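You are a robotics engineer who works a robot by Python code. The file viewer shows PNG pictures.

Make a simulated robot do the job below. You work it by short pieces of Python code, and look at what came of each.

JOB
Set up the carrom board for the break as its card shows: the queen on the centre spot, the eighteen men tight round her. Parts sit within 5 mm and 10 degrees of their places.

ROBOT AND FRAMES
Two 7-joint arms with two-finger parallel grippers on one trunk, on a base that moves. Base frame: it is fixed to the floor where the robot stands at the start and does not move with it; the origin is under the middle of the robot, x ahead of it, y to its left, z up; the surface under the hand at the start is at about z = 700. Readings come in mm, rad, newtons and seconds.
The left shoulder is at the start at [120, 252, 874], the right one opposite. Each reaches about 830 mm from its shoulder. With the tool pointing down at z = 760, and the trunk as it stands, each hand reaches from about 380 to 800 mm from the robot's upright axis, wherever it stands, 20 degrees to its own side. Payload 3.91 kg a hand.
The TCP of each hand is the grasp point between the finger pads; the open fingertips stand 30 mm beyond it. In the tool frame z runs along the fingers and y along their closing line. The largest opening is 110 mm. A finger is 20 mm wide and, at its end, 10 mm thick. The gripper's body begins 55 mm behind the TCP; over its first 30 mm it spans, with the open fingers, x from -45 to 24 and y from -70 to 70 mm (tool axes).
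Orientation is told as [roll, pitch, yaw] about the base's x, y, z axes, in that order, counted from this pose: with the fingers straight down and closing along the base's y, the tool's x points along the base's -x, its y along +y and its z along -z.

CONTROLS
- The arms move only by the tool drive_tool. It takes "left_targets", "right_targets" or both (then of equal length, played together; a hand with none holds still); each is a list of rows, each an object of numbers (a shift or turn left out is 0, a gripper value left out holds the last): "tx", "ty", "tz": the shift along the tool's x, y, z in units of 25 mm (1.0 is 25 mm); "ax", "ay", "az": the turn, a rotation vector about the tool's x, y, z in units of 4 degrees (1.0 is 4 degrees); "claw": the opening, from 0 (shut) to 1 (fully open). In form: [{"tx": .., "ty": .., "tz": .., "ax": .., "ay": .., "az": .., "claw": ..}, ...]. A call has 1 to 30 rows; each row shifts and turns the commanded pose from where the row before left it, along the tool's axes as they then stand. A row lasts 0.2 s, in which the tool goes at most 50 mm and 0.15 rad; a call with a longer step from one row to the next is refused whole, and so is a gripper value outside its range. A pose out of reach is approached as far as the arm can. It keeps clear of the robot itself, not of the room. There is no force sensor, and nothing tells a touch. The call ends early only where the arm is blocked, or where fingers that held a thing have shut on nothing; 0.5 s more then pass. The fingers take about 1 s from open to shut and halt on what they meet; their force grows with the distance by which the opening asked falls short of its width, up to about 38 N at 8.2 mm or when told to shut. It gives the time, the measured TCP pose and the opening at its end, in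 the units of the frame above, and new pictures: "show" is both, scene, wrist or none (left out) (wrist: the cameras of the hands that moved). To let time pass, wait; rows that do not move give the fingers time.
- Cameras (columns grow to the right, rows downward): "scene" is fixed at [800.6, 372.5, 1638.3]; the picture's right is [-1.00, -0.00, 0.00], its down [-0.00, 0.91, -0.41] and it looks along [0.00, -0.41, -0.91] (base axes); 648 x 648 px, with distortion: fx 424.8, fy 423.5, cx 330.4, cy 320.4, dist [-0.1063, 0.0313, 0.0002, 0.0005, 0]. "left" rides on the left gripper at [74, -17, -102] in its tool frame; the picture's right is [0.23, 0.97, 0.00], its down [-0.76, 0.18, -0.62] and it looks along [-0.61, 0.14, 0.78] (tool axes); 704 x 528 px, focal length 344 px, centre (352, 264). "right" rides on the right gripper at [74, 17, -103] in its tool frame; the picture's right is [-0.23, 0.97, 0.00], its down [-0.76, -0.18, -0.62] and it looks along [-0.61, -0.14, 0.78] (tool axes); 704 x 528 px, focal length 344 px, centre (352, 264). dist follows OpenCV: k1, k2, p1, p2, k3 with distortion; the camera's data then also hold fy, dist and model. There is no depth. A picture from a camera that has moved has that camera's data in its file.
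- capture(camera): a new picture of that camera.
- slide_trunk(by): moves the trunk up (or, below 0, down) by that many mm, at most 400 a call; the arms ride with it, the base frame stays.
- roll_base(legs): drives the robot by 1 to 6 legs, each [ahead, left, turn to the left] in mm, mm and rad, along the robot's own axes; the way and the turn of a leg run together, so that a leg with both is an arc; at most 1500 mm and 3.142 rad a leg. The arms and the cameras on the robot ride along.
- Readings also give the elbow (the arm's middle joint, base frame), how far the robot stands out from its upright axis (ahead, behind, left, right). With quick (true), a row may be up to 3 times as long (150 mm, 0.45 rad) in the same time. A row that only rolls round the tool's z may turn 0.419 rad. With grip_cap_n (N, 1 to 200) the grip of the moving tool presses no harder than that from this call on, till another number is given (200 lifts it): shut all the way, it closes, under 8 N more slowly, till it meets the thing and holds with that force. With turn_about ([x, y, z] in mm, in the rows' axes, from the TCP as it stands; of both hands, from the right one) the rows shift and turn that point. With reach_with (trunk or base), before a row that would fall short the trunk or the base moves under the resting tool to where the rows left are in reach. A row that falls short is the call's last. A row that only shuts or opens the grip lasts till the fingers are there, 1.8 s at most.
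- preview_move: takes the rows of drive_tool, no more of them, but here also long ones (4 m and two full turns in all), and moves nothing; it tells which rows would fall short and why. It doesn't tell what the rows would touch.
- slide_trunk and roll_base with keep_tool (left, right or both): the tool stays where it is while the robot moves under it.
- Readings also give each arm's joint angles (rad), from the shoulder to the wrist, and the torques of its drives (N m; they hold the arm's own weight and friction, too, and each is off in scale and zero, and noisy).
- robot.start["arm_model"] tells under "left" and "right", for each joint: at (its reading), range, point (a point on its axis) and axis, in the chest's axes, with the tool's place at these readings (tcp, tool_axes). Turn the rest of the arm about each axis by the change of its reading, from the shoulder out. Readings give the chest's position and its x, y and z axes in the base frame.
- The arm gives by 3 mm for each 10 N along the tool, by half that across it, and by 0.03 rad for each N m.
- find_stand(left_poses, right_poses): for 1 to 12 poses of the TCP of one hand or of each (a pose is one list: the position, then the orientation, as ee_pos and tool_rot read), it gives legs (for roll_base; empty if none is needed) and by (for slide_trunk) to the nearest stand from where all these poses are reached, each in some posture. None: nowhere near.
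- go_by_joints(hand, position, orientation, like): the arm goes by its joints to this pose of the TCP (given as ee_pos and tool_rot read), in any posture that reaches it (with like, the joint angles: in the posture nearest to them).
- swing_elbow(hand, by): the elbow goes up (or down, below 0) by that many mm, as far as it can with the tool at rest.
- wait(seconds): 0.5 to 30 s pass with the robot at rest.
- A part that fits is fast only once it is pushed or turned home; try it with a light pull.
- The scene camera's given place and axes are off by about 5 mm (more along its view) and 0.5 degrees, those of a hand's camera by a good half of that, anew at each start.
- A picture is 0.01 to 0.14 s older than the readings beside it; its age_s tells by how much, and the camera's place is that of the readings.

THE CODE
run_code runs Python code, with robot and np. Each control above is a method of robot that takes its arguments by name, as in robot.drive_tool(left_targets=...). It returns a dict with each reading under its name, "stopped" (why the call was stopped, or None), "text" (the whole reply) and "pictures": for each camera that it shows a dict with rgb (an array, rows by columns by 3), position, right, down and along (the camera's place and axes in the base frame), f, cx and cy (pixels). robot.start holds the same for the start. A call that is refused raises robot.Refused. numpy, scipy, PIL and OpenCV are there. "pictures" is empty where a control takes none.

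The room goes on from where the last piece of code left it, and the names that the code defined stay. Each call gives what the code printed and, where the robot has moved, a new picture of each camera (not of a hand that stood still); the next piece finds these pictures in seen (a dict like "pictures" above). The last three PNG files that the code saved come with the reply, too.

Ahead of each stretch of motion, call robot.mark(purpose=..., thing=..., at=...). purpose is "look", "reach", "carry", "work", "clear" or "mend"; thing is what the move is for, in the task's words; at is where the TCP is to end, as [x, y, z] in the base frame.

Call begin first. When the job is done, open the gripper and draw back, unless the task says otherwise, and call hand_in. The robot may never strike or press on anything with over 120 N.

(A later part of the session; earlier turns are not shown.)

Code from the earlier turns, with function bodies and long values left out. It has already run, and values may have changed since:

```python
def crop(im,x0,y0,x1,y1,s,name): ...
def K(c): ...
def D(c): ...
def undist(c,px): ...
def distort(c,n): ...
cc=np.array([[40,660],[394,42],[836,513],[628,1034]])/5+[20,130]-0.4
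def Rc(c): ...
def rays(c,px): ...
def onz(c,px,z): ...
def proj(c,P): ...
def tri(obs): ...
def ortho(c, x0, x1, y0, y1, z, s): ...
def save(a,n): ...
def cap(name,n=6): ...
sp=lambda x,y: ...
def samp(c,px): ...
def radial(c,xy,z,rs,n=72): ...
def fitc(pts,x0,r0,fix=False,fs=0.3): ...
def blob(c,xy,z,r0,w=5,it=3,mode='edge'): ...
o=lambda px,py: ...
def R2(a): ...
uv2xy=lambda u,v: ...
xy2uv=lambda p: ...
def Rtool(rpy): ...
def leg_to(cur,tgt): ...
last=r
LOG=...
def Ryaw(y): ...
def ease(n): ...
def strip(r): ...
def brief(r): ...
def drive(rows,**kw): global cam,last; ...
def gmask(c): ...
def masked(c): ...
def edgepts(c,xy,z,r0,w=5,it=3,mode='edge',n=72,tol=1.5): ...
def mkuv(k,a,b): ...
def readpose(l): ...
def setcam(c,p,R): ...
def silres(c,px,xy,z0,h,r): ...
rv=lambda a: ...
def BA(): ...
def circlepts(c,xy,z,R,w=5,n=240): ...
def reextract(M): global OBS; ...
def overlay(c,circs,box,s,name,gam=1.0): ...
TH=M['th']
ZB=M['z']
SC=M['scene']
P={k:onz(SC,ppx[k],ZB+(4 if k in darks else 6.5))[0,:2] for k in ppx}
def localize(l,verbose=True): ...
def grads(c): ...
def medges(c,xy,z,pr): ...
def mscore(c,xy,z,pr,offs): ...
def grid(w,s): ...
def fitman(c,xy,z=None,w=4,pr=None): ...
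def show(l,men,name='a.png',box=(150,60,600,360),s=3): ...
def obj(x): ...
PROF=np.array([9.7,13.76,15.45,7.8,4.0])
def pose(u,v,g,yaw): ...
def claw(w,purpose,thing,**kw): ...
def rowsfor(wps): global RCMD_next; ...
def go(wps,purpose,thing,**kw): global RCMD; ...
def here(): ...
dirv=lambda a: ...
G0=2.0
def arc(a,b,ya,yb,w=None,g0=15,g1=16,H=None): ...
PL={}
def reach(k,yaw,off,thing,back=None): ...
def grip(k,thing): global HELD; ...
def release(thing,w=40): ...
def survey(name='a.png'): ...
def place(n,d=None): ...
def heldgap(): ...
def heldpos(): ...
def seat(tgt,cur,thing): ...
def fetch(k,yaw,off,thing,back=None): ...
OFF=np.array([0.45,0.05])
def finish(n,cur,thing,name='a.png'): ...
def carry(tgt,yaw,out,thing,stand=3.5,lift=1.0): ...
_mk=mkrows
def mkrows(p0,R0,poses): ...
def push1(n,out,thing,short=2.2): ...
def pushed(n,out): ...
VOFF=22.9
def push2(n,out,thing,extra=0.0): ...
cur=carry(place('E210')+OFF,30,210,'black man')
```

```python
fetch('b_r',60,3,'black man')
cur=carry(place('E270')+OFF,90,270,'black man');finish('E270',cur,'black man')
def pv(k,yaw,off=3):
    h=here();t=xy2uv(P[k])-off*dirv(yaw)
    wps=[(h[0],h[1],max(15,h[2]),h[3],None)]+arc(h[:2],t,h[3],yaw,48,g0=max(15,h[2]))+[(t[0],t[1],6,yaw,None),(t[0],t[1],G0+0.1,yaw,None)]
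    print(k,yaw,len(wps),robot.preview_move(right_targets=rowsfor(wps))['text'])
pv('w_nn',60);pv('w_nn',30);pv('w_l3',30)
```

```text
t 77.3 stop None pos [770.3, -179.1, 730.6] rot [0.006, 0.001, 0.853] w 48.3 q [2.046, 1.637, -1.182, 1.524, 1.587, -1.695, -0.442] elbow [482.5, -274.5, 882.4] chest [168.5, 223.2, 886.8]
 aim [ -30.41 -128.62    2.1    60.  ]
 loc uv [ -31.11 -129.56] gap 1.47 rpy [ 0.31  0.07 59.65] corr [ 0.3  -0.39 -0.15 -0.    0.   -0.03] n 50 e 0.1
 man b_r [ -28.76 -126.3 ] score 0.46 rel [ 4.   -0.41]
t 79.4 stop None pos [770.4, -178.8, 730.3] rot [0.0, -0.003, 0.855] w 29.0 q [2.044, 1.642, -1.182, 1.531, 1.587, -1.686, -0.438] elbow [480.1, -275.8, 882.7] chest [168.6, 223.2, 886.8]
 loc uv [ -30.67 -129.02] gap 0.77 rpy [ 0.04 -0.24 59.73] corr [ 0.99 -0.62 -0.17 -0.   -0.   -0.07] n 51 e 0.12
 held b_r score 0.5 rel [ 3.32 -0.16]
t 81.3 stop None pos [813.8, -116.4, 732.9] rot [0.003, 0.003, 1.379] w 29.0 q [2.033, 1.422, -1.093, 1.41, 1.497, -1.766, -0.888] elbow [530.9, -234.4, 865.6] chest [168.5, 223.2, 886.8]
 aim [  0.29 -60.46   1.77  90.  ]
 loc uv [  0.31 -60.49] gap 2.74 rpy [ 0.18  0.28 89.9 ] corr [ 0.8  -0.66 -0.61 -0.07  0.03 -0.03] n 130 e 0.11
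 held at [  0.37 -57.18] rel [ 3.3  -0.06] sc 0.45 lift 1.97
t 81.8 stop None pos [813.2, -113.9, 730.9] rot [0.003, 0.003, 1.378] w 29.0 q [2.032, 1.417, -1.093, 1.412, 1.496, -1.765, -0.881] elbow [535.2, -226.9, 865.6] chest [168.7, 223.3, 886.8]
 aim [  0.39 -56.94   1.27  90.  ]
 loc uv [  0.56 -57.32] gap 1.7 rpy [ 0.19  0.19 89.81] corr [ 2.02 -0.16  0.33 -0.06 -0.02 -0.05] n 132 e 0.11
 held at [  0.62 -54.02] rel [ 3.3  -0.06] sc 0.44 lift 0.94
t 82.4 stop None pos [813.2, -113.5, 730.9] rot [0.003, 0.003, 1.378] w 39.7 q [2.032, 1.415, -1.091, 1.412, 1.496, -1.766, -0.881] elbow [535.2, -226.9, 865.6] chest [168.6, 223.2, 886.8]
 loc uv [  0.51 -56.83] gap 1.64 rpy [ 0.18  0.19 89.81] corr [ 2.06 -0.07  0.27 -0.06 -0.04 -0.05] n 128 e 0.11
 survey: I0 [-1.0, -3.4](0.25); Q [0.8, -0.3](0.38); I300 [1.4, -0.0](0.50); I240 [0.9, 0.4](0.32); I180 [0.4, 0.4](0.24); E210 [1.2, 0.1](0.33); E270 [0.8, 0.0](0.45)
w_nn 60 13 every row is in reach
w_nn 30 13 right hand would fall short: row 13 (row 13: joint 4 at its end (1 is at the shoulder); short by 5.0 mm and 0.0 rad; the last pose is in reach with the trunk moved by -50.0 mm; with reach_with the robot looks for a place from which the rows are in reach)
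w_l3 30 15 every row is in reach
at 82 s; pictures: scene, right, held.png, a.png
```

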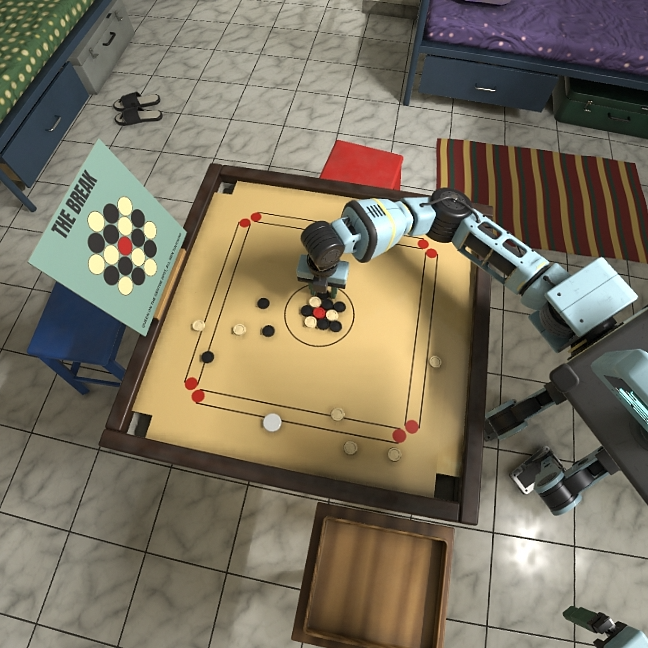

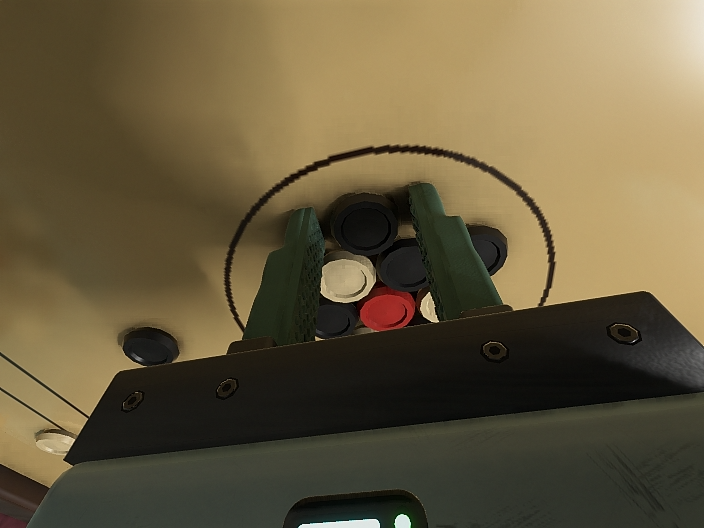

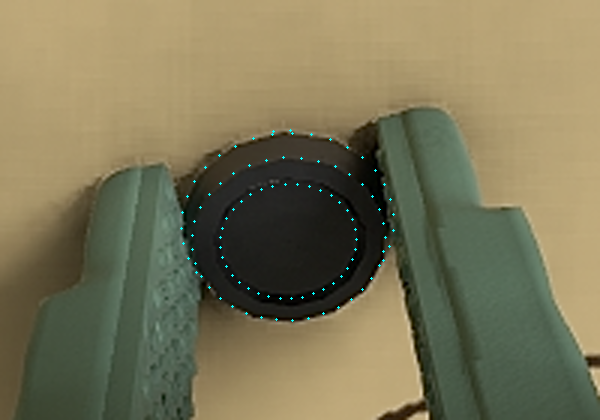

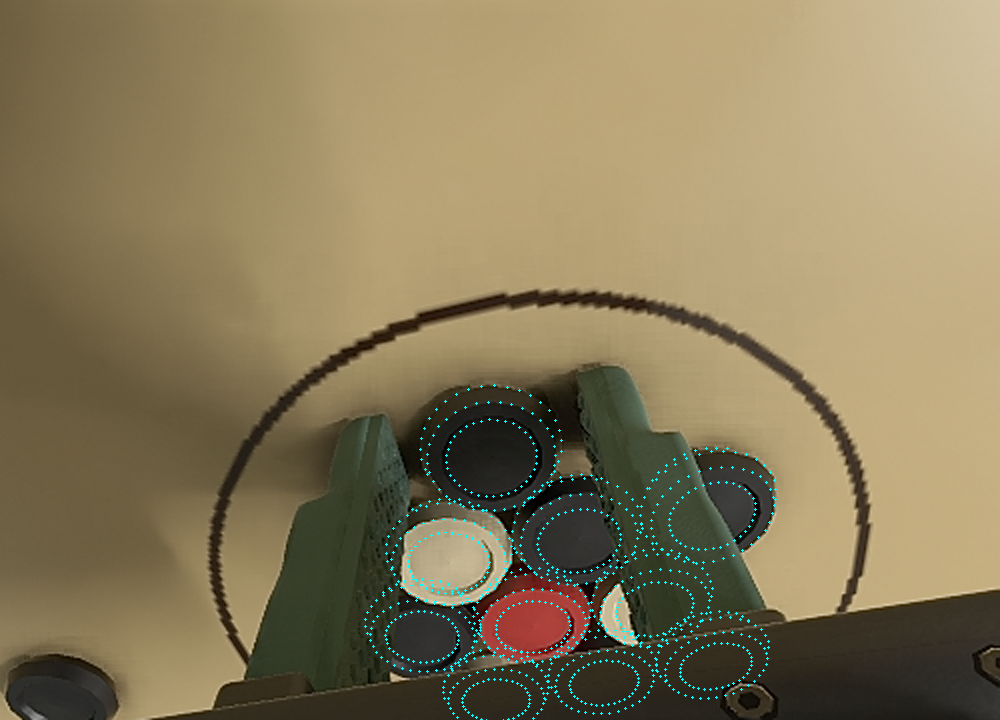

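```python
PL['I0']=place('I0')+[0.5,-0.2]
LEAN=0.
def pose(u,v,g,yaw):
    R=Rtool([0,np.radians(LEAN),TH+np.radians(yaw)])
    return np.r_[uv2xy(u,v),ZB+3+g]-R@[0,0,27],R
def survey(name='a.png',box=(120,0,620,360)):
    l=LOG[-1];out=[]
    for k in PL:
        Q=proj(l['c'],medges(l['c'],uv2xy(*PL[k]),ZB,PROF)[0]);vis=np.mean(~np.isnan(samp(l['c'],Q)[:,0]))
        if vis>0.6:
            xy,sc=fitman(l['c'],uv2xy(*PL[k]),w=3.2)
            if sc>0.3: PL[k]=xy2uv(xy);out.append('%s %s(%.2f)'%(k,(PL[k]-place(k,31.)).round(1).tolist(),sc))
    print(' survey:','; '.join(out))
    show(l,[(uv2xy(*v),ZB) for v in PL.values()],name,box=box,s=2)
OFF=np.array([0.6,0.0])
LEAN=2.2;G0=2.3
fetch('w_nn',45,2,'white man')
LEAN=0.;G0=2.1
def corner(n,yaw,out,thing,name='a.png'):
    sgn=np.cos(np.radians(yaw-out-180))
    cur=carry(place(n)+OFF,yaw,out,thing,stand=12.8-sgn*HELD['rel'][0],lift=0.5)
    PL[n]=cur;release(thing);survey(name)
    push1(n,out,thing);push2(n,out,thing,extra=0.15)
corner('C240',60,240,'white man')
```

```text
t 85.3 stop None pos [550.2, 66.8, 731.1] rot [0.002, 0.042, 0.597] w 47.6 q [2.016, 1.419, -1.07, 2.491, 1.745, -1.754, 1.002] elbow [536.3, -234.6, 870.4] chest [166.3, 222.4, 889.7]
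 aim [-292.25   69.85    2.4    45.  ]
 loc uv [-293.7    69.78] gap 2.1 rpy [ 0.03  2.47 44.99] corr [ 0.34 -0.59  0.79 -0.12  0.05 -0.06] n 44 e 0.11
 man w_nn [-290.09   71.61] score 0.41 rel [ 3.85 -1.27]
t 87.4 stop None pos [550.3, 66.8, 731.1] rot [0.002, 0.042, 0.597] w 30.1 q [2.016, 1.419, -1.07, 2.491, 1.745, -1.752, 1.0] elbow [536.5, -232.1, 869.6] chest [166.3, 222.4, 889.7]
 loc uv [-293.68   69.78] gap 2.08 rpy [ 0.04  2.47 44.99] corr [ 0.31 -0.62  0.77 -0.13  0.06 -0.06] n 45 e 0.11
 held w_nn score 0.41 rel [ 3.76 -0.11]
t 90.1 stop None pos [778.1, -113.1, 731.5] rot [-0.003, -0.003, 0.858] w 30.1 q [1.927, 1.534, -1.025, 1.599, 1.56, -1.726, -0.278] elbow [504.4, -256.3, 873.4] chest [168.8, 221.8, 886.8]
 aim [-36.89 -64.72   2.58  60.  ]
 loc uv [-35.64 -64.02] gap 2.86 rpy [-0.15 -0.27 59.99] corr [-0.03 -0.95 -0.23 -0.02 -0.05 -0.02] n 117 e 0.11
 held at [-33.76 -60.84] rel [ 3.69 -0.03] sc 0.44 lift 0.78
t 90.7 stop None pos [778.1, -113.0, 731.5] rot [-0.003, -0.003, 0.858] w 39.8 q [1.927, 1.534, -1.025, 1.599, 1.56, -1.724, -0.278] elbow [504.4, -256.3, 873.4] chest [168.8, 221.8, 886.8]
 loc uv [-35.68 -63.91] gap 2.86 rpy [-0.14 -0.27 59.99] corr [-0.06 -0.88 -0.25 -0.02 -0.02 -0.02] n 103 e 0.11
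 survey: I300 [1.5, 0.0](0.34); I240 [0.7, -0.3](0.44); C240 [-2.8, -6.9](0.48)
t 93.7 stop None pos [767.9, -124.0, 729.8] rot [0.004, -0.001, 0.859] w 15.9 q [1.902, 1.58, -1.021, 1.625, 1.585, -1.709, -0.29] elbow [497.2, -264.7, 879.6] chest [168.8, 221.8, 886.8]
 aim [-42.95 -75.43   2.3   60.  ]
 loc uv [-43.31 -76.61] gap 1.65 rpy [ 0.13 -0.08 60.06] corr [ 0.45 -1.1   0.25 -0.06 -0.07 -0.04] n 92 e 0.1
 pushed C240 [-0.08 -3.95] rel [22.54 -1.11] 0.34
t 94.3 stop None pos [770.7, -121.1, 731.5] rot [0.004, -0.001, 0.859] w 15.9 q [1.904, 1.566, -1.016, 1.618, 1.578, -1.716, -0.286] elbow [497.7, -259.1, 877.8] chest [168.8, 221.8, 886.8]
 aim [-41.59 -73.08   2.3   60.  ]
 loc uv [-41.37 -72.88] gap 2.69 rpy [ 0.16 -0.08 60.03] corr [ 0.18 -1.21  0.16 -0.02 -0.06 -0.04] n 99 e 0.1
 pushed C240 [ 1.82 -0.02] rel [22.69 -0.98] 0.37
at 94 s; pictures: scene, right, held.png, a.png
```

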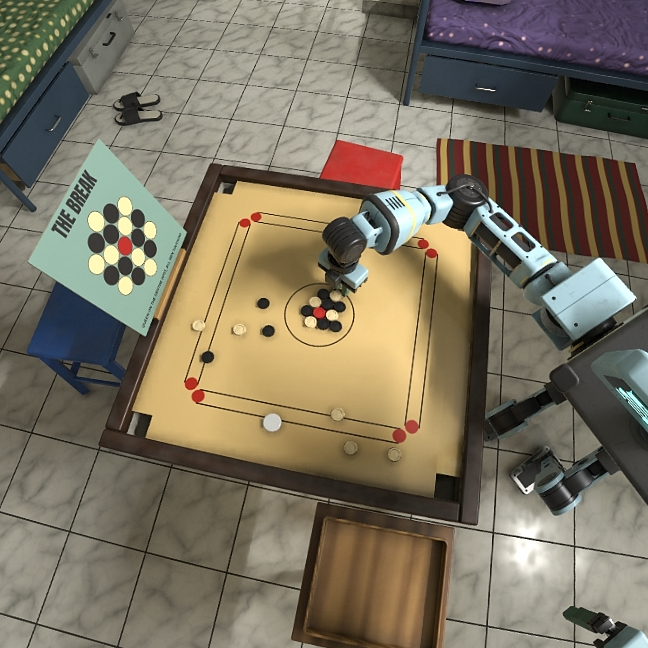

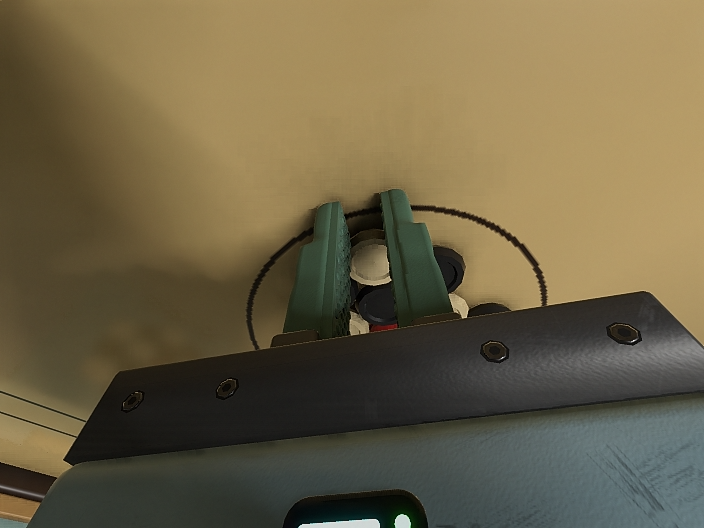

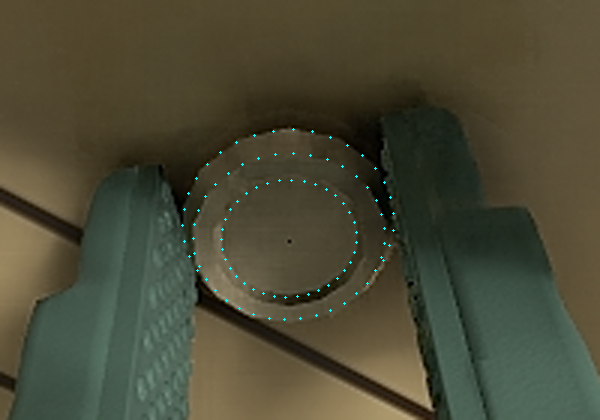

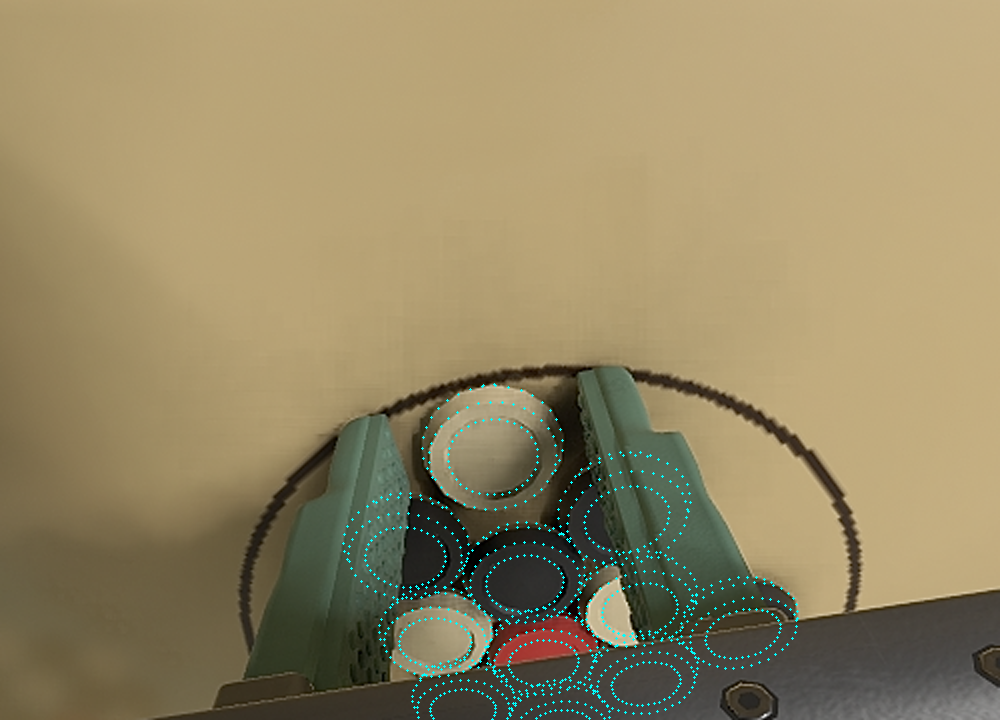

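```python
def push2(n,out,thing,extra=0.0):
    h=here();o=dirv(out);t=place(n)+OFF
    d=t-PL[n];along=d@o-extra;l1=(t-h[:2])-((t-h[:2])@o)*o;l2=d-(d@o)*o
    q=h[:2]+o*along+(l1+l2)/2
    go([(q[0],q[1],2.3,h[3],None)],'work',thing);return pushed(n,out)
def corner(n,yaw,out,thing,name='a.png',extra=0.):
    sgn=np.cos(np.radians(yaw-out-180))
    cur=carry(place(n)+OFF,yaw,out,thing,stand=12.8-sgn*HELD['rel'][0],lift=0.5)
    PL[n]=cur;release(thing);survey(name)
    push1(n,out,thing);push2(n,out,thing,extra=extra)
VOFF=22.7
fetch('w_l3',25,3,'white man',back=dirv(240)*6)
corner('C180',0,180,'white man')
def fs(pts):
    r=robot.find_stand(right_poses=[[*uv2xy(u,v),733,0,0,TH+np.radians(y)] for u,v,y in pts]);print(r['text'].replace('\n',' '))
    b=np.array(last['robot x, y, heading'])
    for l in r.get('legs') or []:
        b=np.r_[b[:2]+R2(b[2])@l[:2],b[2]+l[2]]
    print('  base',b.round(2),'uv',xy2uv(b).round(0),'rel',round(np.degrees(b[2]-TH)),'shoulder',xy2uv(b[:2]+R2(b[2])@[120,-252]).round(0))
print(last)
fs([(279,89,0),(235,161,0),(0,0,0)]);fs([(235,161,0)]);fs([(180,80,0)]);fs([(140,0,0)]);fs([(240,70,0)]);fs([(100,0,0)]);fs([(60,0,0)])
```

```text
t 97.5 stop None pos [657.0, 276.2, 731.1] rot [-0.002, -0.001, 0.252] w 48.2 q [2.265, 0.724, -1.363, 1.815, 1.576, -1.752, 1.36] elbow [635.4, -26.8, 868.3] chest [168.8, 221.9, 886.6]
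 aim [-227.31  295.35    2.2    25.  ]
 loc uv [-228.48  296.45] gap 2.26 rpy [-0.15 -0.09 25.18] corr [-0.13 -0.53  0.55 -0.04 -0.   -0.06] n 52 e 0.1
 man w_l3 [-224.16  296.49] score 0.36 rel [ 3.93 -1.78]
t 99.6 stop None pos [657.0, 276.1, 731.2] rot [-0.002, -0.002, 0.25] w 29.4 q [2.265, 0.724, -1.363, 1.817, 1.576, -1.752, 1.36] elbow [635.4, -26.8, 868.3] chest [168.8, 221.8, 886.6]
 loc uv [-228.3   296.51] gap 2.4 rpy [-0.13 -0.12 25.14] corr [ 0.02 -0.38  0.53 -0.03  0.01 -0.03] n 52 e 0.1
 held w_l3 score 0.38 rel [ 4.06 -0.1 ]
t 102.7 stop None pos [753.1, -45.6, 731.7] rot [-0.004, -0.004, -0.189] w 29.3 q [2.142, 1.478, -1.241, 1.772, 1.581, -1.73, 1.0] elbow [521.5, -241.8, 873.3] chest [168.8, 221.8, 886.5]
 aim [-74.2   0.1   2.9   0. ]
 loc uv [-73.57  -1.2 ] gap 2.52 rpy [-0.23 -0.23  0.06] corr [ 0.03  0.26  0.36 -0.03  0.05  0.01] n 103 e 0.11
 held at [-69.43  -1.18] rel [4.14 0.02] sc 0.42 lift 0.12
t 103.3 stop None pos [753.2, -45.7, 731.4] rot [-0.004, -0.004, -0.189] w 40.3 q [2.142, 1.478, -1.241, 1.772, 1.581, -1.73, 1.0] elbow [521.5, -241.8, 873.3] chest [168.9, 221.8, 886.5]
 loc uv [-73.45  -1.24] gap 1.95 rpy [-0.24 -0.23  0.06] corr [ 0.04  0.26  0.14 -0.03  0.04  0.01] n 87 e 0.1
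 survey: I180 [0.2, 0.4](0.48); C180 [-7.6, -1.2](0.44)
t 106.5 stop None pos [739.3, -40.1, 731.6] rot [0.004, 0.007, -0.187] w 16.3 q [2.128, 1.499, -1.227, 1.822, 1.604, -1.726, 1.031] elbow [518.4, -247.6, 873.7] chest [168.9, 221.9, 886.5]
 aim [-86.3   0.    2.3   0. ]
 loc uv [-87.     0.84] gap 3.13 rpy [0.17 0.36 0.15] corr [ 0.68 -0.23  0.56 -0.03  0.   -0.  ] n 86 e 0.11
 pushed C180 [-1.85  0.11] rel [23.14 -0.73] 0.23
t 107.1 stop None pos [742.4, -42.1, 731.7] rot [0.004, 0.007, -0.187] w 16.3 q [2.126, 1.497, -1.227, 1.812, 1.6, -1.724, 1.023] elbow [518.4, -247.6, 873.7] chest [168.9, 221.8, 886.5]
 aim [-84.54   0.36   2.3    0.  ]
 loc uv [-84.38  -0.15] gap 2.23 rpy [0.25 0.31 0.12] corr [ 0.34 -0.28 -0.51 -0.03  0.03 -0.01] n 90 e 0.1
 pushed C180 [ 0.57 -0.41] rel [22.95 -0.26] 0.23
{'stopped': None, 'text': "time_s: 107.1\nleft_ee_pos: [411.0, 588.5, 954.1]\nleft_tool_rot: [0.0, -0.001, 0.522]\nleft_width: 109.9\nleft_joint angles: [2.763, 0.675, -1.335, 1.702, 2.026, -2.011, 1.173]\nleft_joint torques: [14.48, -1.67, 7.62, 0.19, 0.19, 0.15, -0.06]\nleft_elbow: [177.5, 731.5, 1003.0]\nright_ee_pos: [742.4, -42.1, 731.7]\nright_tool_rot: [0.004, 0.007, -0.187]\nright_width: 16.3\nright_joint angles: [2.126, 1.497, -1.227, 1.812, 1.6, -1.724, 1.023]\nright_joint torques: [6.71, 1.82, 9.35, -0.05, -0.14, -0.13, 0.04]\nright_elbow: [518.4, -247.6, 873.7]\nright joints allow a turn about the tool's z of: [1.92, -4.014]\ntrunk travel left (down, up): [-139.0, 375.0]\nrobot x, y, heading: [76.2, 166.4, 0.523]\nstands out: [546.0, 323.0, 511.0, 643.0]\nchest position: [168.9, 221.8, 886.5]\nchest axes: [[0.6381, 0.366, -0.6774], [-0.4975, 0.8675, 0.0], [0.5877, 0.337, 0.7356]]", 'time_s': 107.1, 'left_ee_pos': [411.0, 588.5, 954.1], 'left_tool_rot': [0.0, -0.001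, 0.522], 'left_width': 109.9, 'left_joint angles': [2.763, 0.675, -1.335, 1.702, 2.026, -2.011, 1.173], 'left_joint torques': [14.48, -1.67, 7.62, 0.19, 0.19, 0.15, -0.06], 'left_elbow': [177.5, 731.5, 1003.0], 'right_ee_pos': [742.4, -42.1, 731.7], 'right_tool_rot': [0.004, 0.007, -0.187], 'right_width': 16.3, 'right_joint angles': [2.126, 1.497, -1.227, 1.812, 1.6, -1.724, 1.023], 'right_joint torques': [6.71, 1.82, 9.35, -0.05, -0.14, -0.13, 0.04], 'right_elbow': [518.4, -247.6, 873.7], "right joints allow a turn about the tool's z of": [1.92, -4.014], 'trunk travel left (down, up)': [-139.0, 375.0], 'robot x, y, heading': [76.2, 166.4, 0.523], 'stands out': [546.0, 323.0, 511.0, 643.0], 'chest position': [168.9, 221.8, 886.5], 'chest axes': [[0.6381, 0.366, -0.6774], [-0.4975, 0.8675, 0.0], [0.5877, 0.337, 0.7356]]}
legs: [[150.0, -225.0, 0.0], [0.0, 0.0, 0.262]] by: 200.0
  base [318.53  46.4    0.78] uv [-518.    8.] rel 56 shoulder [-242.  -35.]
legs: [[150.0, -225.0, 0.0], [0.0, 0.0, 0.262]] by: 200.0
  base [318.53  46.4    0.78] uv [-518.    8.] rel 56 shoulder [-242.  -35.]
legs: [[150.0, -150.0, 0.0]] by: 100.0
  base [281.07 111.37   0.52] uv [-567.   64.] rel 41 shoulder [-311.  -48.]
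legs: [[75.0, -150.0, 0.0]] by: 0.0
  base [216.1   73.91   0.52] uv [-623.   15.] rel 41 shoulder [-368.  -97.]
legs: [[150.0, -225.0, 0.0], [0.0, 0.0, 0.262]] by: 200.0
  base [318.53  46.4    0.78] uv [-518.    8.] rel 56 shoulder [-242.  -35.]
legs: [[75.0, -150.0, 0.0]] by: 0.0
  base [216.1   73.91   0.52] uv [-623.   15.] rel 41 shoulder [-368.  -97.]
legs: [[75.0, -75.0, 0.0]] by: 0.0
  base [178.64 138.89   0.52] uv [-672.   72.] rel 41 shoulder [-417.  -40.]
at 107 s; pictures: scene, right, held.png, a.png
```

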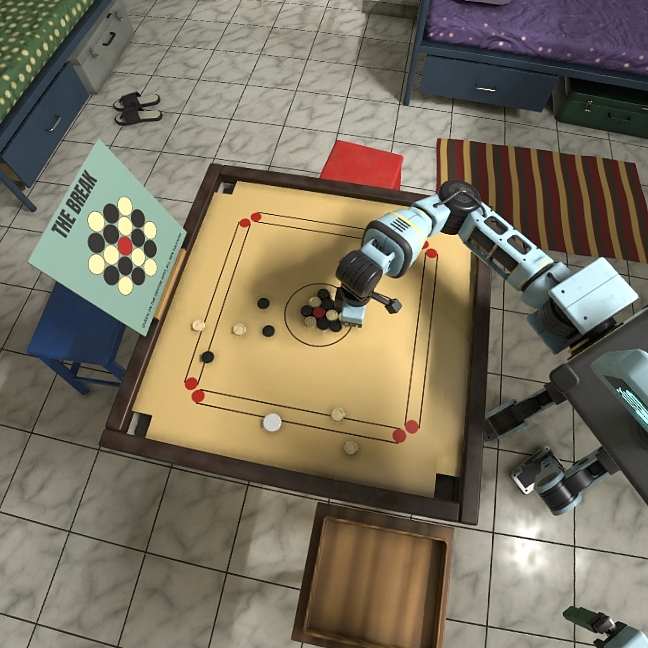

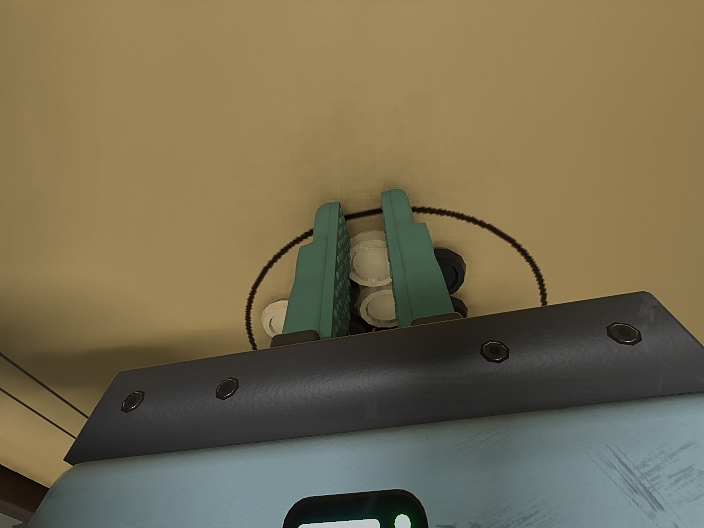

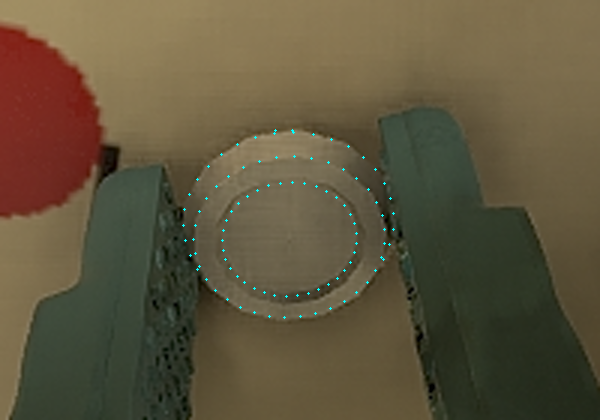

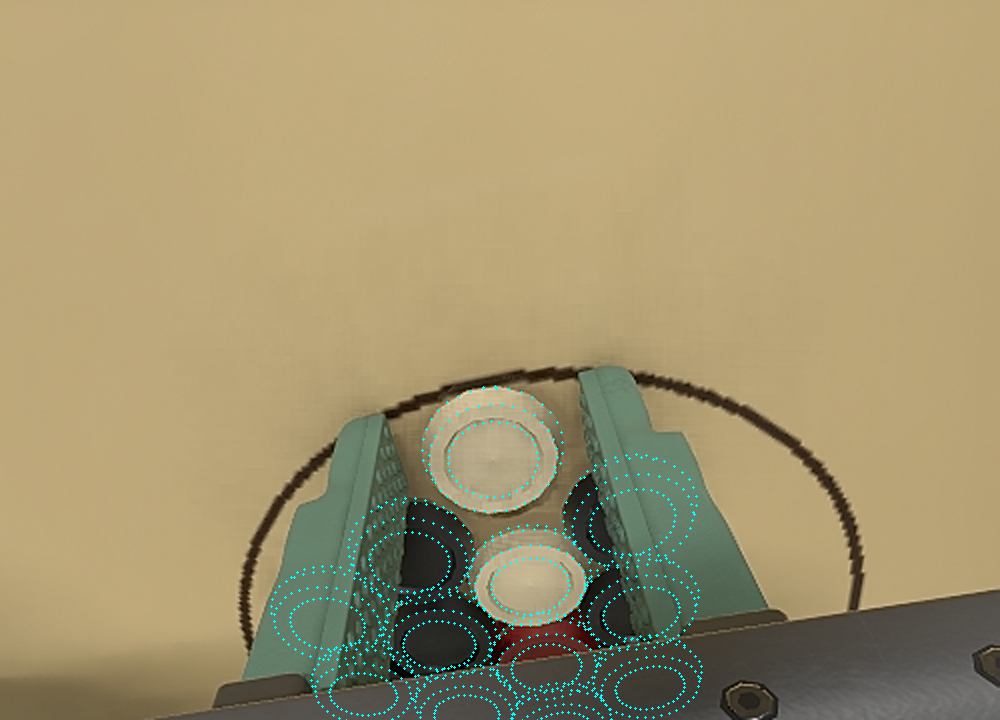

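```python
h=here()
go([(h[0]-6,h[1],16,0,None)],'clear','white man')
p=LOG[-1]['T'][0]
robot.mark(purpose='reach',thing='far black men',at=[float(p[0]),float(p[1]),float(p[2]+100)])
r=robot.slide_trunk(by=100);print(r['text'])
last=strip(r);cam=cap('right',4);LOG.append(dict(cam=cam,r=last));localize(LOG[-1]);survey()
def shoulder():
    s=np.array(last['chest position'])+np.array([20,-252,0])@np.array(last['chest axes']);return np.r_[xy2uv(s),s[2]]
print(shoulder(),xy2uv(last['robot x, y, heading']))
```

```text
t 107.8 stop None pos [735.8, -40.8, 744.7] rot [0.002, 0.004, -0.188] w 16.3 q [2.143, 1.503, -1.203, 1.831, 1.616, -1.763, 1.04] elbow [513.8, -249.4, 876.2] chest [168.9, 221.8, 886.5]
 aim [-90.38  -0.15  16.     0.  ]
 loc uv [-90.68  -0.14] gap 16.52 rpy [0.19 0.26 0.02] corr [ 0.48 -0.51  0.16 -0.01  0.04 -0.02] n 99 e 0.14
time_s: 109.6
left_ee_pos: [411.2, 587.9, 1051.6]
left_tool_rot: [0.002, 0.006, 0.522]
left_width: 109.9
left_joint angles: [2.63, 0.641, -1.354, 1.614, 1.963, -2.007, 1.098]
left_joint torques: [16.17, -1.19, 8.03, 0.31, 0.19, 0.14, -0.06]
left_elbow: [168.0, 716.4, 1104.5]
right_ee_pos: [735.6, -41.0, 845.0]
right_tool_rot: [-0.003, 0.003, -0.189]
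right_width: 16.3
right_joint angles: [1.515, 1.337, -0.585, 1.738, 1.468, -1.897, 1.018]
right_joint torques: [8.0, 7.46, 9.7, 1.05, -0.06, 0.04, 0.12]
right_elbow: [517.3, -238.5, 942.0]
trunk travel left (down, up): [-239.0, 275.0]
robot x, y, heading: [76.2, 166.5, 0.523]
stands out: [549.0, 322.0, 501.0, 639.0]
chest position: [142.6, 209.8, 993.7]
chest axes: [[0.695, 0.3985, -0.5985], [-0.4975, 0.8675, 0.0], [0.5192, 0.2977, 0.8011]]
 loc uv [-90.57  -0.01] gap 115.45 rpy [-0.17  0.18 -0.  ] corr [ 0.78 -0.71 -0.89  0.01  0.04 -0.02] n 174 e 0.1
 survey: I300 [1.3, -0.1](0.33); E150 [0.7, -0.1](0.40); E210 [0.9, 0.7](0.39); C180 [0.5, -0.2](0.47)
[-544.83863295  -45.67220043  981.73      ] [-778.2625187    80.08993243]
at 110 s; pictures: scene, right, left, a.png
```

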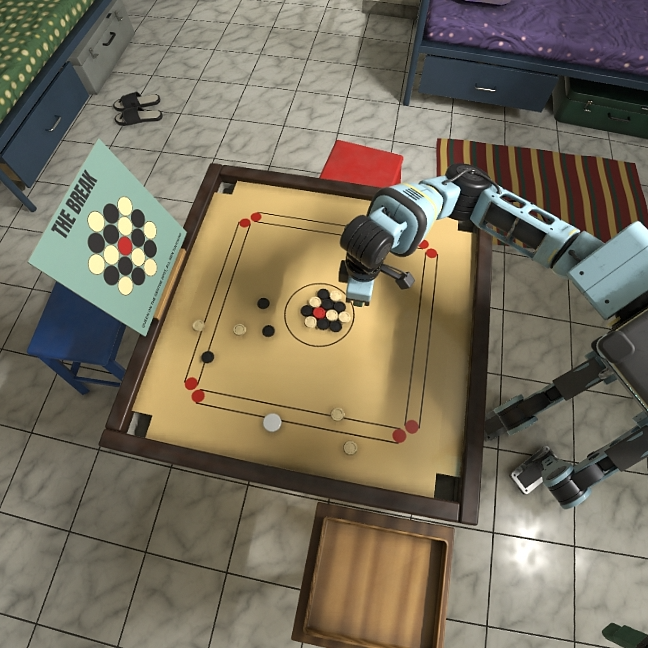

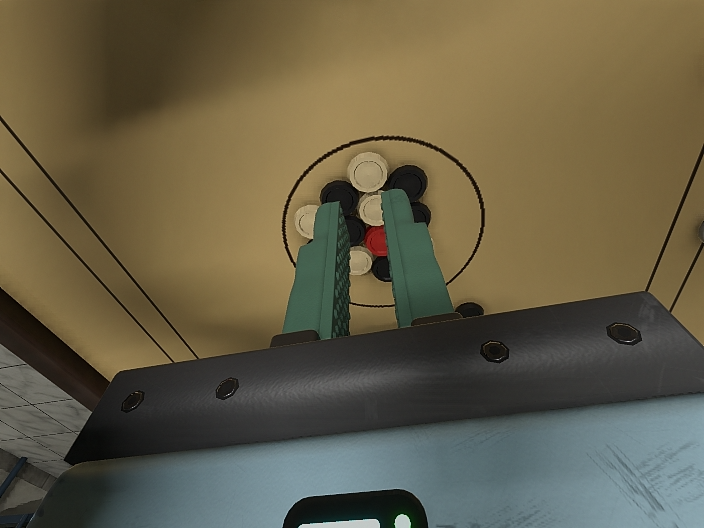

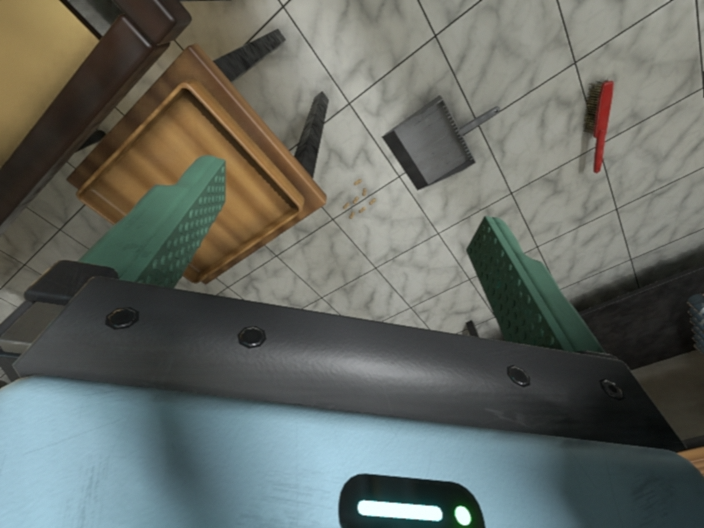

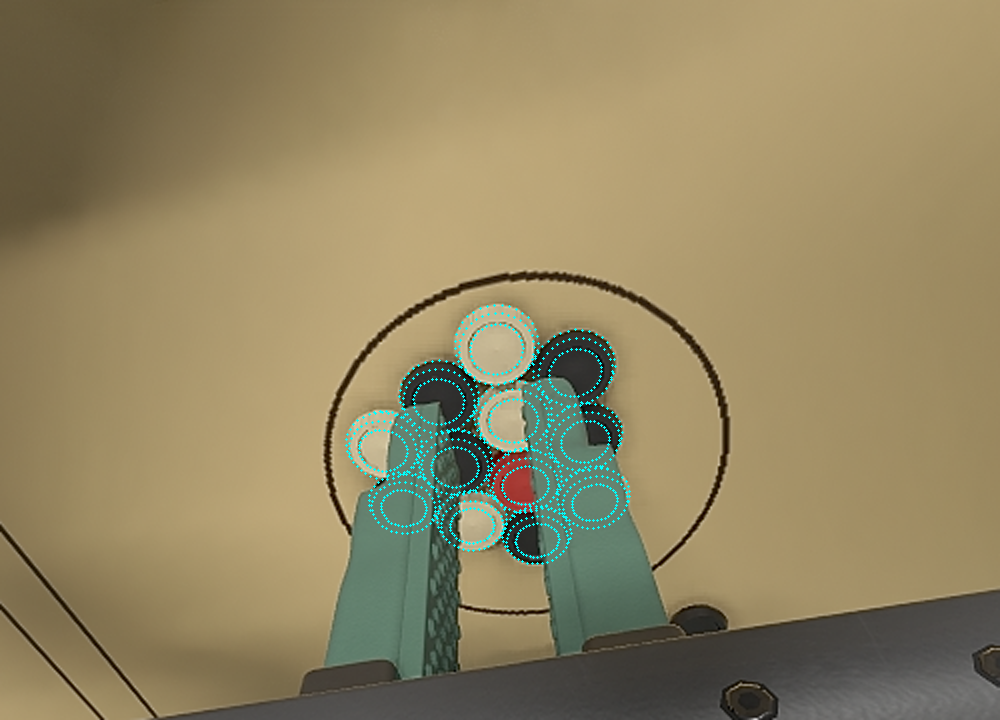

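```python
cur_b=np.array([76.8,168.5,0.522]);lg=leg_to(cur_b,np.array([294,150,0.522]));print(lg)
p=LOG[-1]['T'][0]
robot.mark(purpose='reach',thing='far black men',at=[float(p[0]+217),float(p[1]-18.5),float(p[2])])
r=robot.roll_base(legs=[lg]);print(r['text'])
last=strip(r);cam=cap('right',4);LOG.append(dict(cam=cam,r=last));localize(LOG[-1]);survey()
print(shoulder())
```

```text
[179.04973080368467, -124.335368657225, 0.0]
time_s: 111.7
left_ee_pos: [628.8, 569.6, 1052.7]
left_tool_rot: [0.0, 0.004, 0.52]
left_width: 109.9
left_joint angles: [2.632, 0.642, -1.353, 1.614, 1.963, -2.007, 1.1]
left_joint torques: [15.32, -1.45, 7.63, 0.47, 0.19, 0.13, -0.05]
left_elbow: [386.4, 695.6, 1102.0]
right_ee_pos: [953.2, -61.6, 845.7]
right_tool_rot: [-0.003, 0.003, -0.19]
right_width: 16.3
right_joint angles: [1.52, 1.335, -0.588, 1.738, 1.468, -1.899, 1.018]
right_joint torques: [8.01, 7.62, 9.25, 1.07, -0.12, -0.06, 0.02]
right_elbow: [734.6, -257.4, 942.0]
trunk travel left (down, up): [-240.0, 274.0]
robot x, y, heading: [293.7, 153.0, 0.52]
stands out: [548.0, 322.0, 501.0, 640.0]
chest position: [361.2, 189.0, 993.0]
chest axes: [[0.6956, 0.3976, -0.5984], [-0.4961, 0.8683, 0.0002], [0.5196, 0.2967, 0.8012]]
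 loc uv [126.49  20.78] gap 116.79 rpy [-0.2   0.12 -0.06] corr [ 0.56  0.35  0.01  0.03 -0.04 -0.02] n 75 e 0.1
 survey: 
[-326.51325029  -25.35153958  980.9816    ]
at 112 s; pictures: scene, right, left, a.png
```

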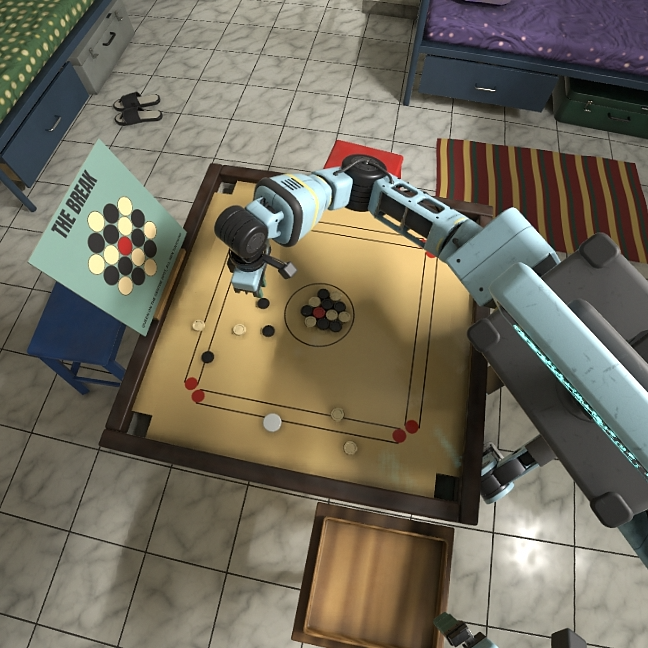

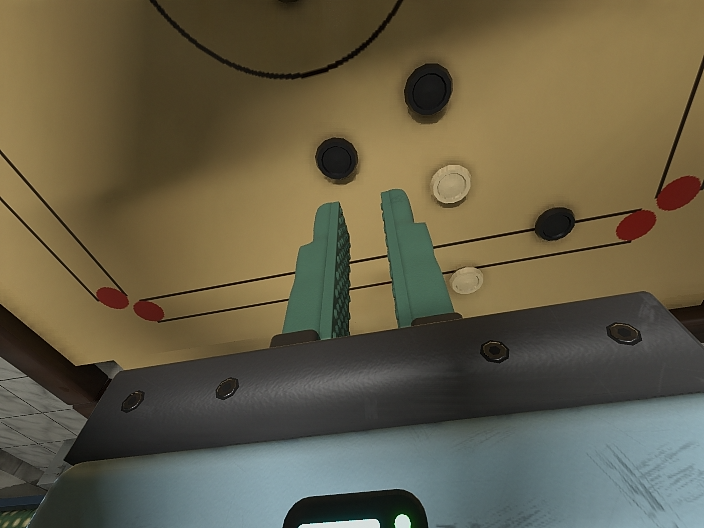

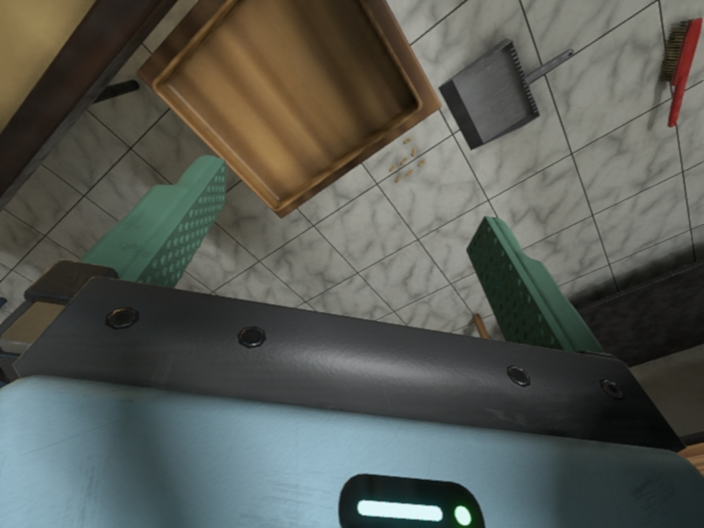

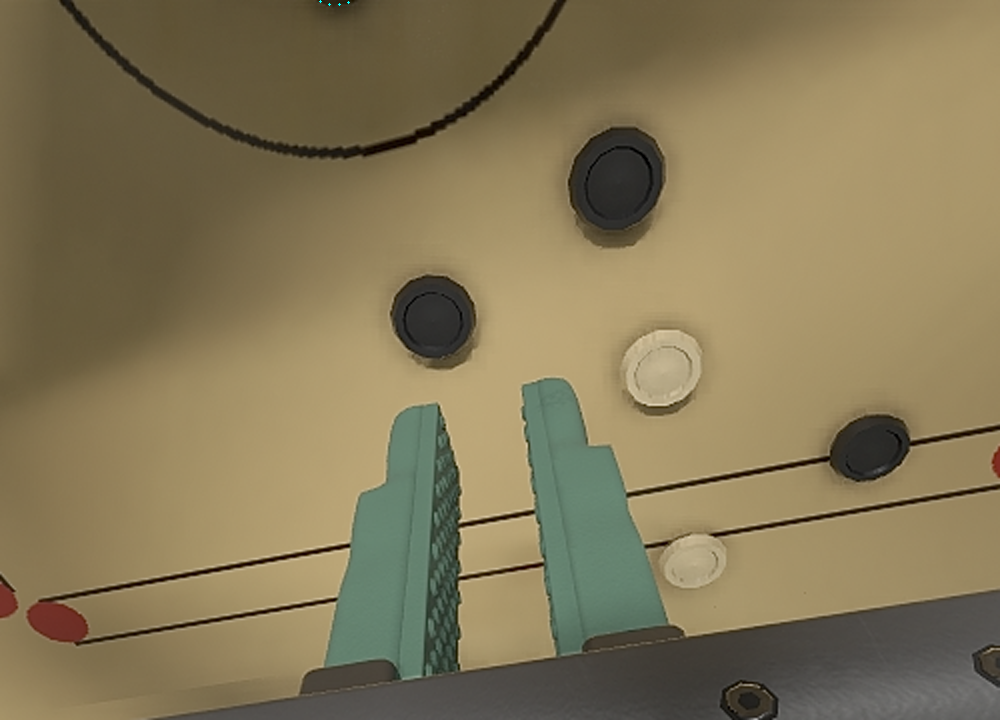

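```python
for k in ['b_f2','b_f1','w_f','w_far','b_far']:
    xy,sc=fitman(LOG[-1]['c'],P[k]);print(k,xy2uv(P[k]).round(1),xy2uv(xy).round(1),round(sc,2));P[k]=(P[k]+xy)/2
d=rays(SC,cc);ns=np.linalg.svd(np.c_[d[0],-d[1],d[2],-d[3]])[2][-1];ns=np.abs(ns)
sc_=(735-SC['position'][2])/np.mean((d*ns[:,None])[2:,2]);Q=SC['position']+d*ns[:,None]*sc_
print('card',[np.r_[xy2uv(q),q[2]].round(0).tolist() for q in Q])
def reach(k,yaw,off,thing,back=None):
    h=here();t=xy2uv(P[k])-off*dirv(yaw)
    a=h[:2]+(0 if back is None else back)
    if h[2]<14: wps=[(a[0],a[1],15,h[3],None)]+arc(a,t,h[3],yaw,48)
    else: wps=arc(a,t,h[3],yaw,48,g0=h[2],g1=24,H=0)
    wps+=[(t[0],t[1],6,yaw,None),(t[0],t[1],G0+0.1,yaw,None)]
    go(wps,'reach',thing)
    f=fitman(LOG[-1]['c'],P[k]);h=here();rel=R2(-np.radians(yaw))@(xy2uv(f[0])-h[:2])
    print(' man',k,xy2uv(f[0]).round(2),'score',round(f[1],2),'rel',rel.round(2));P[k]=f[0]
    return rel,h[2],f[1]
fetch('b_f2',-12,-3,'black man')
cur=carry(place('E330')+OFF,-30,330,'black man');survey()
```

```text
b_f2 [141.2  -0.1] [140.6   0.2] 0.55
b_f1 [110.6  69. ] [110.1  69.4] 0.54
w_f [179.3  79. ] [179.5  79.9] 0.38
w_far [279.2  88.6] [281.9  89.5] 0.33
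b_far [234.9 161. ] [234.6 161.8] 0.51
card [[483.0, 150.0, 1036.0], [481.0, -148.0, 1038.0], [381.0, -147.0, 736.0], [383.0, 151.0, 734.0]]
t 113.7 stop None pos [965.2, -84.5, 730.3] rot [-0.005, 0.002, -0.398] w 48.3 q [1.264, 1.37, -0.651, 1.669, 1.407, -1.573, 1.133] elbow [718.0, -264.8, 929.1] chest [361.3, 189.0, 993.0]
 aim [143.83  -0.57   2.2  -12.  ]
 loc uv [143.19   0.25] gap 1.95 rpy [ -0.25   0.09 -11.96] corr [ 0.52 -0.03  0.34 -0.01  0.01 -0.  ] n 60 e 0.1
 man b_f2 [140.38   0.06] score 0.52 rel [-2.7  -0.77]
t 115.8 stop None pos [965.2, -84.6, 730.2] rot [-0.005, 0.0, -0.397] w 29.3 q [1.264, 1.37, -0.651, 1.669, 1.407, -1.573, 1.133] elbow [718.0, -264.8, 929.1] chest [361.4, 189.0, 993.0]
 loc uv [143.18   0.2 ] gap 1.92 rpy [ -0.25   0.03 -11.93] corr [ 0.49  0.05  0.37 -0.01  0.02 -0.01] n 60 e 0.11
 held b_f2 score 0.41 rel [-2.75 -0.09]
t 117.7 stop None pos [870.4, -96.4, 731.7] rot [-0.001, 0.001, -0.712] w 29.3 q [1.096, 1.73, -0.756, 2.047, 1.566, -1.244, 1.618] elbow [669.5, -309.3, 1021.4] chest [361.4, 189.0, 993.0]
 aim [ 52.56 -29.9    2.92 -30.  ]
 loc uv [ 53.06 -29.37] gap 2.49 rpy [ -0.     0.09 -29.95] corr [ 0.58  0.17  0.13  0.02 -0.03 -0.01] n 111 e 0.1
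 held at [ 50.71 -27.95] rel [-2.74  0.05] sc 0.37 lift 0.58
 survey: I0 [0.1, -0.2](0.46); Q [0.6, -0.2](0.56); I60 [0.5, 0.6](0.39); I300 [1.2, 0.1](0.55); I240 [0.8, 0.1](0.52); E270 [0.7, 0.5](0.45); C240 [1.0, 0.6](0.40)
at 118 s; pictures: scene, right, held.png, a.png
```

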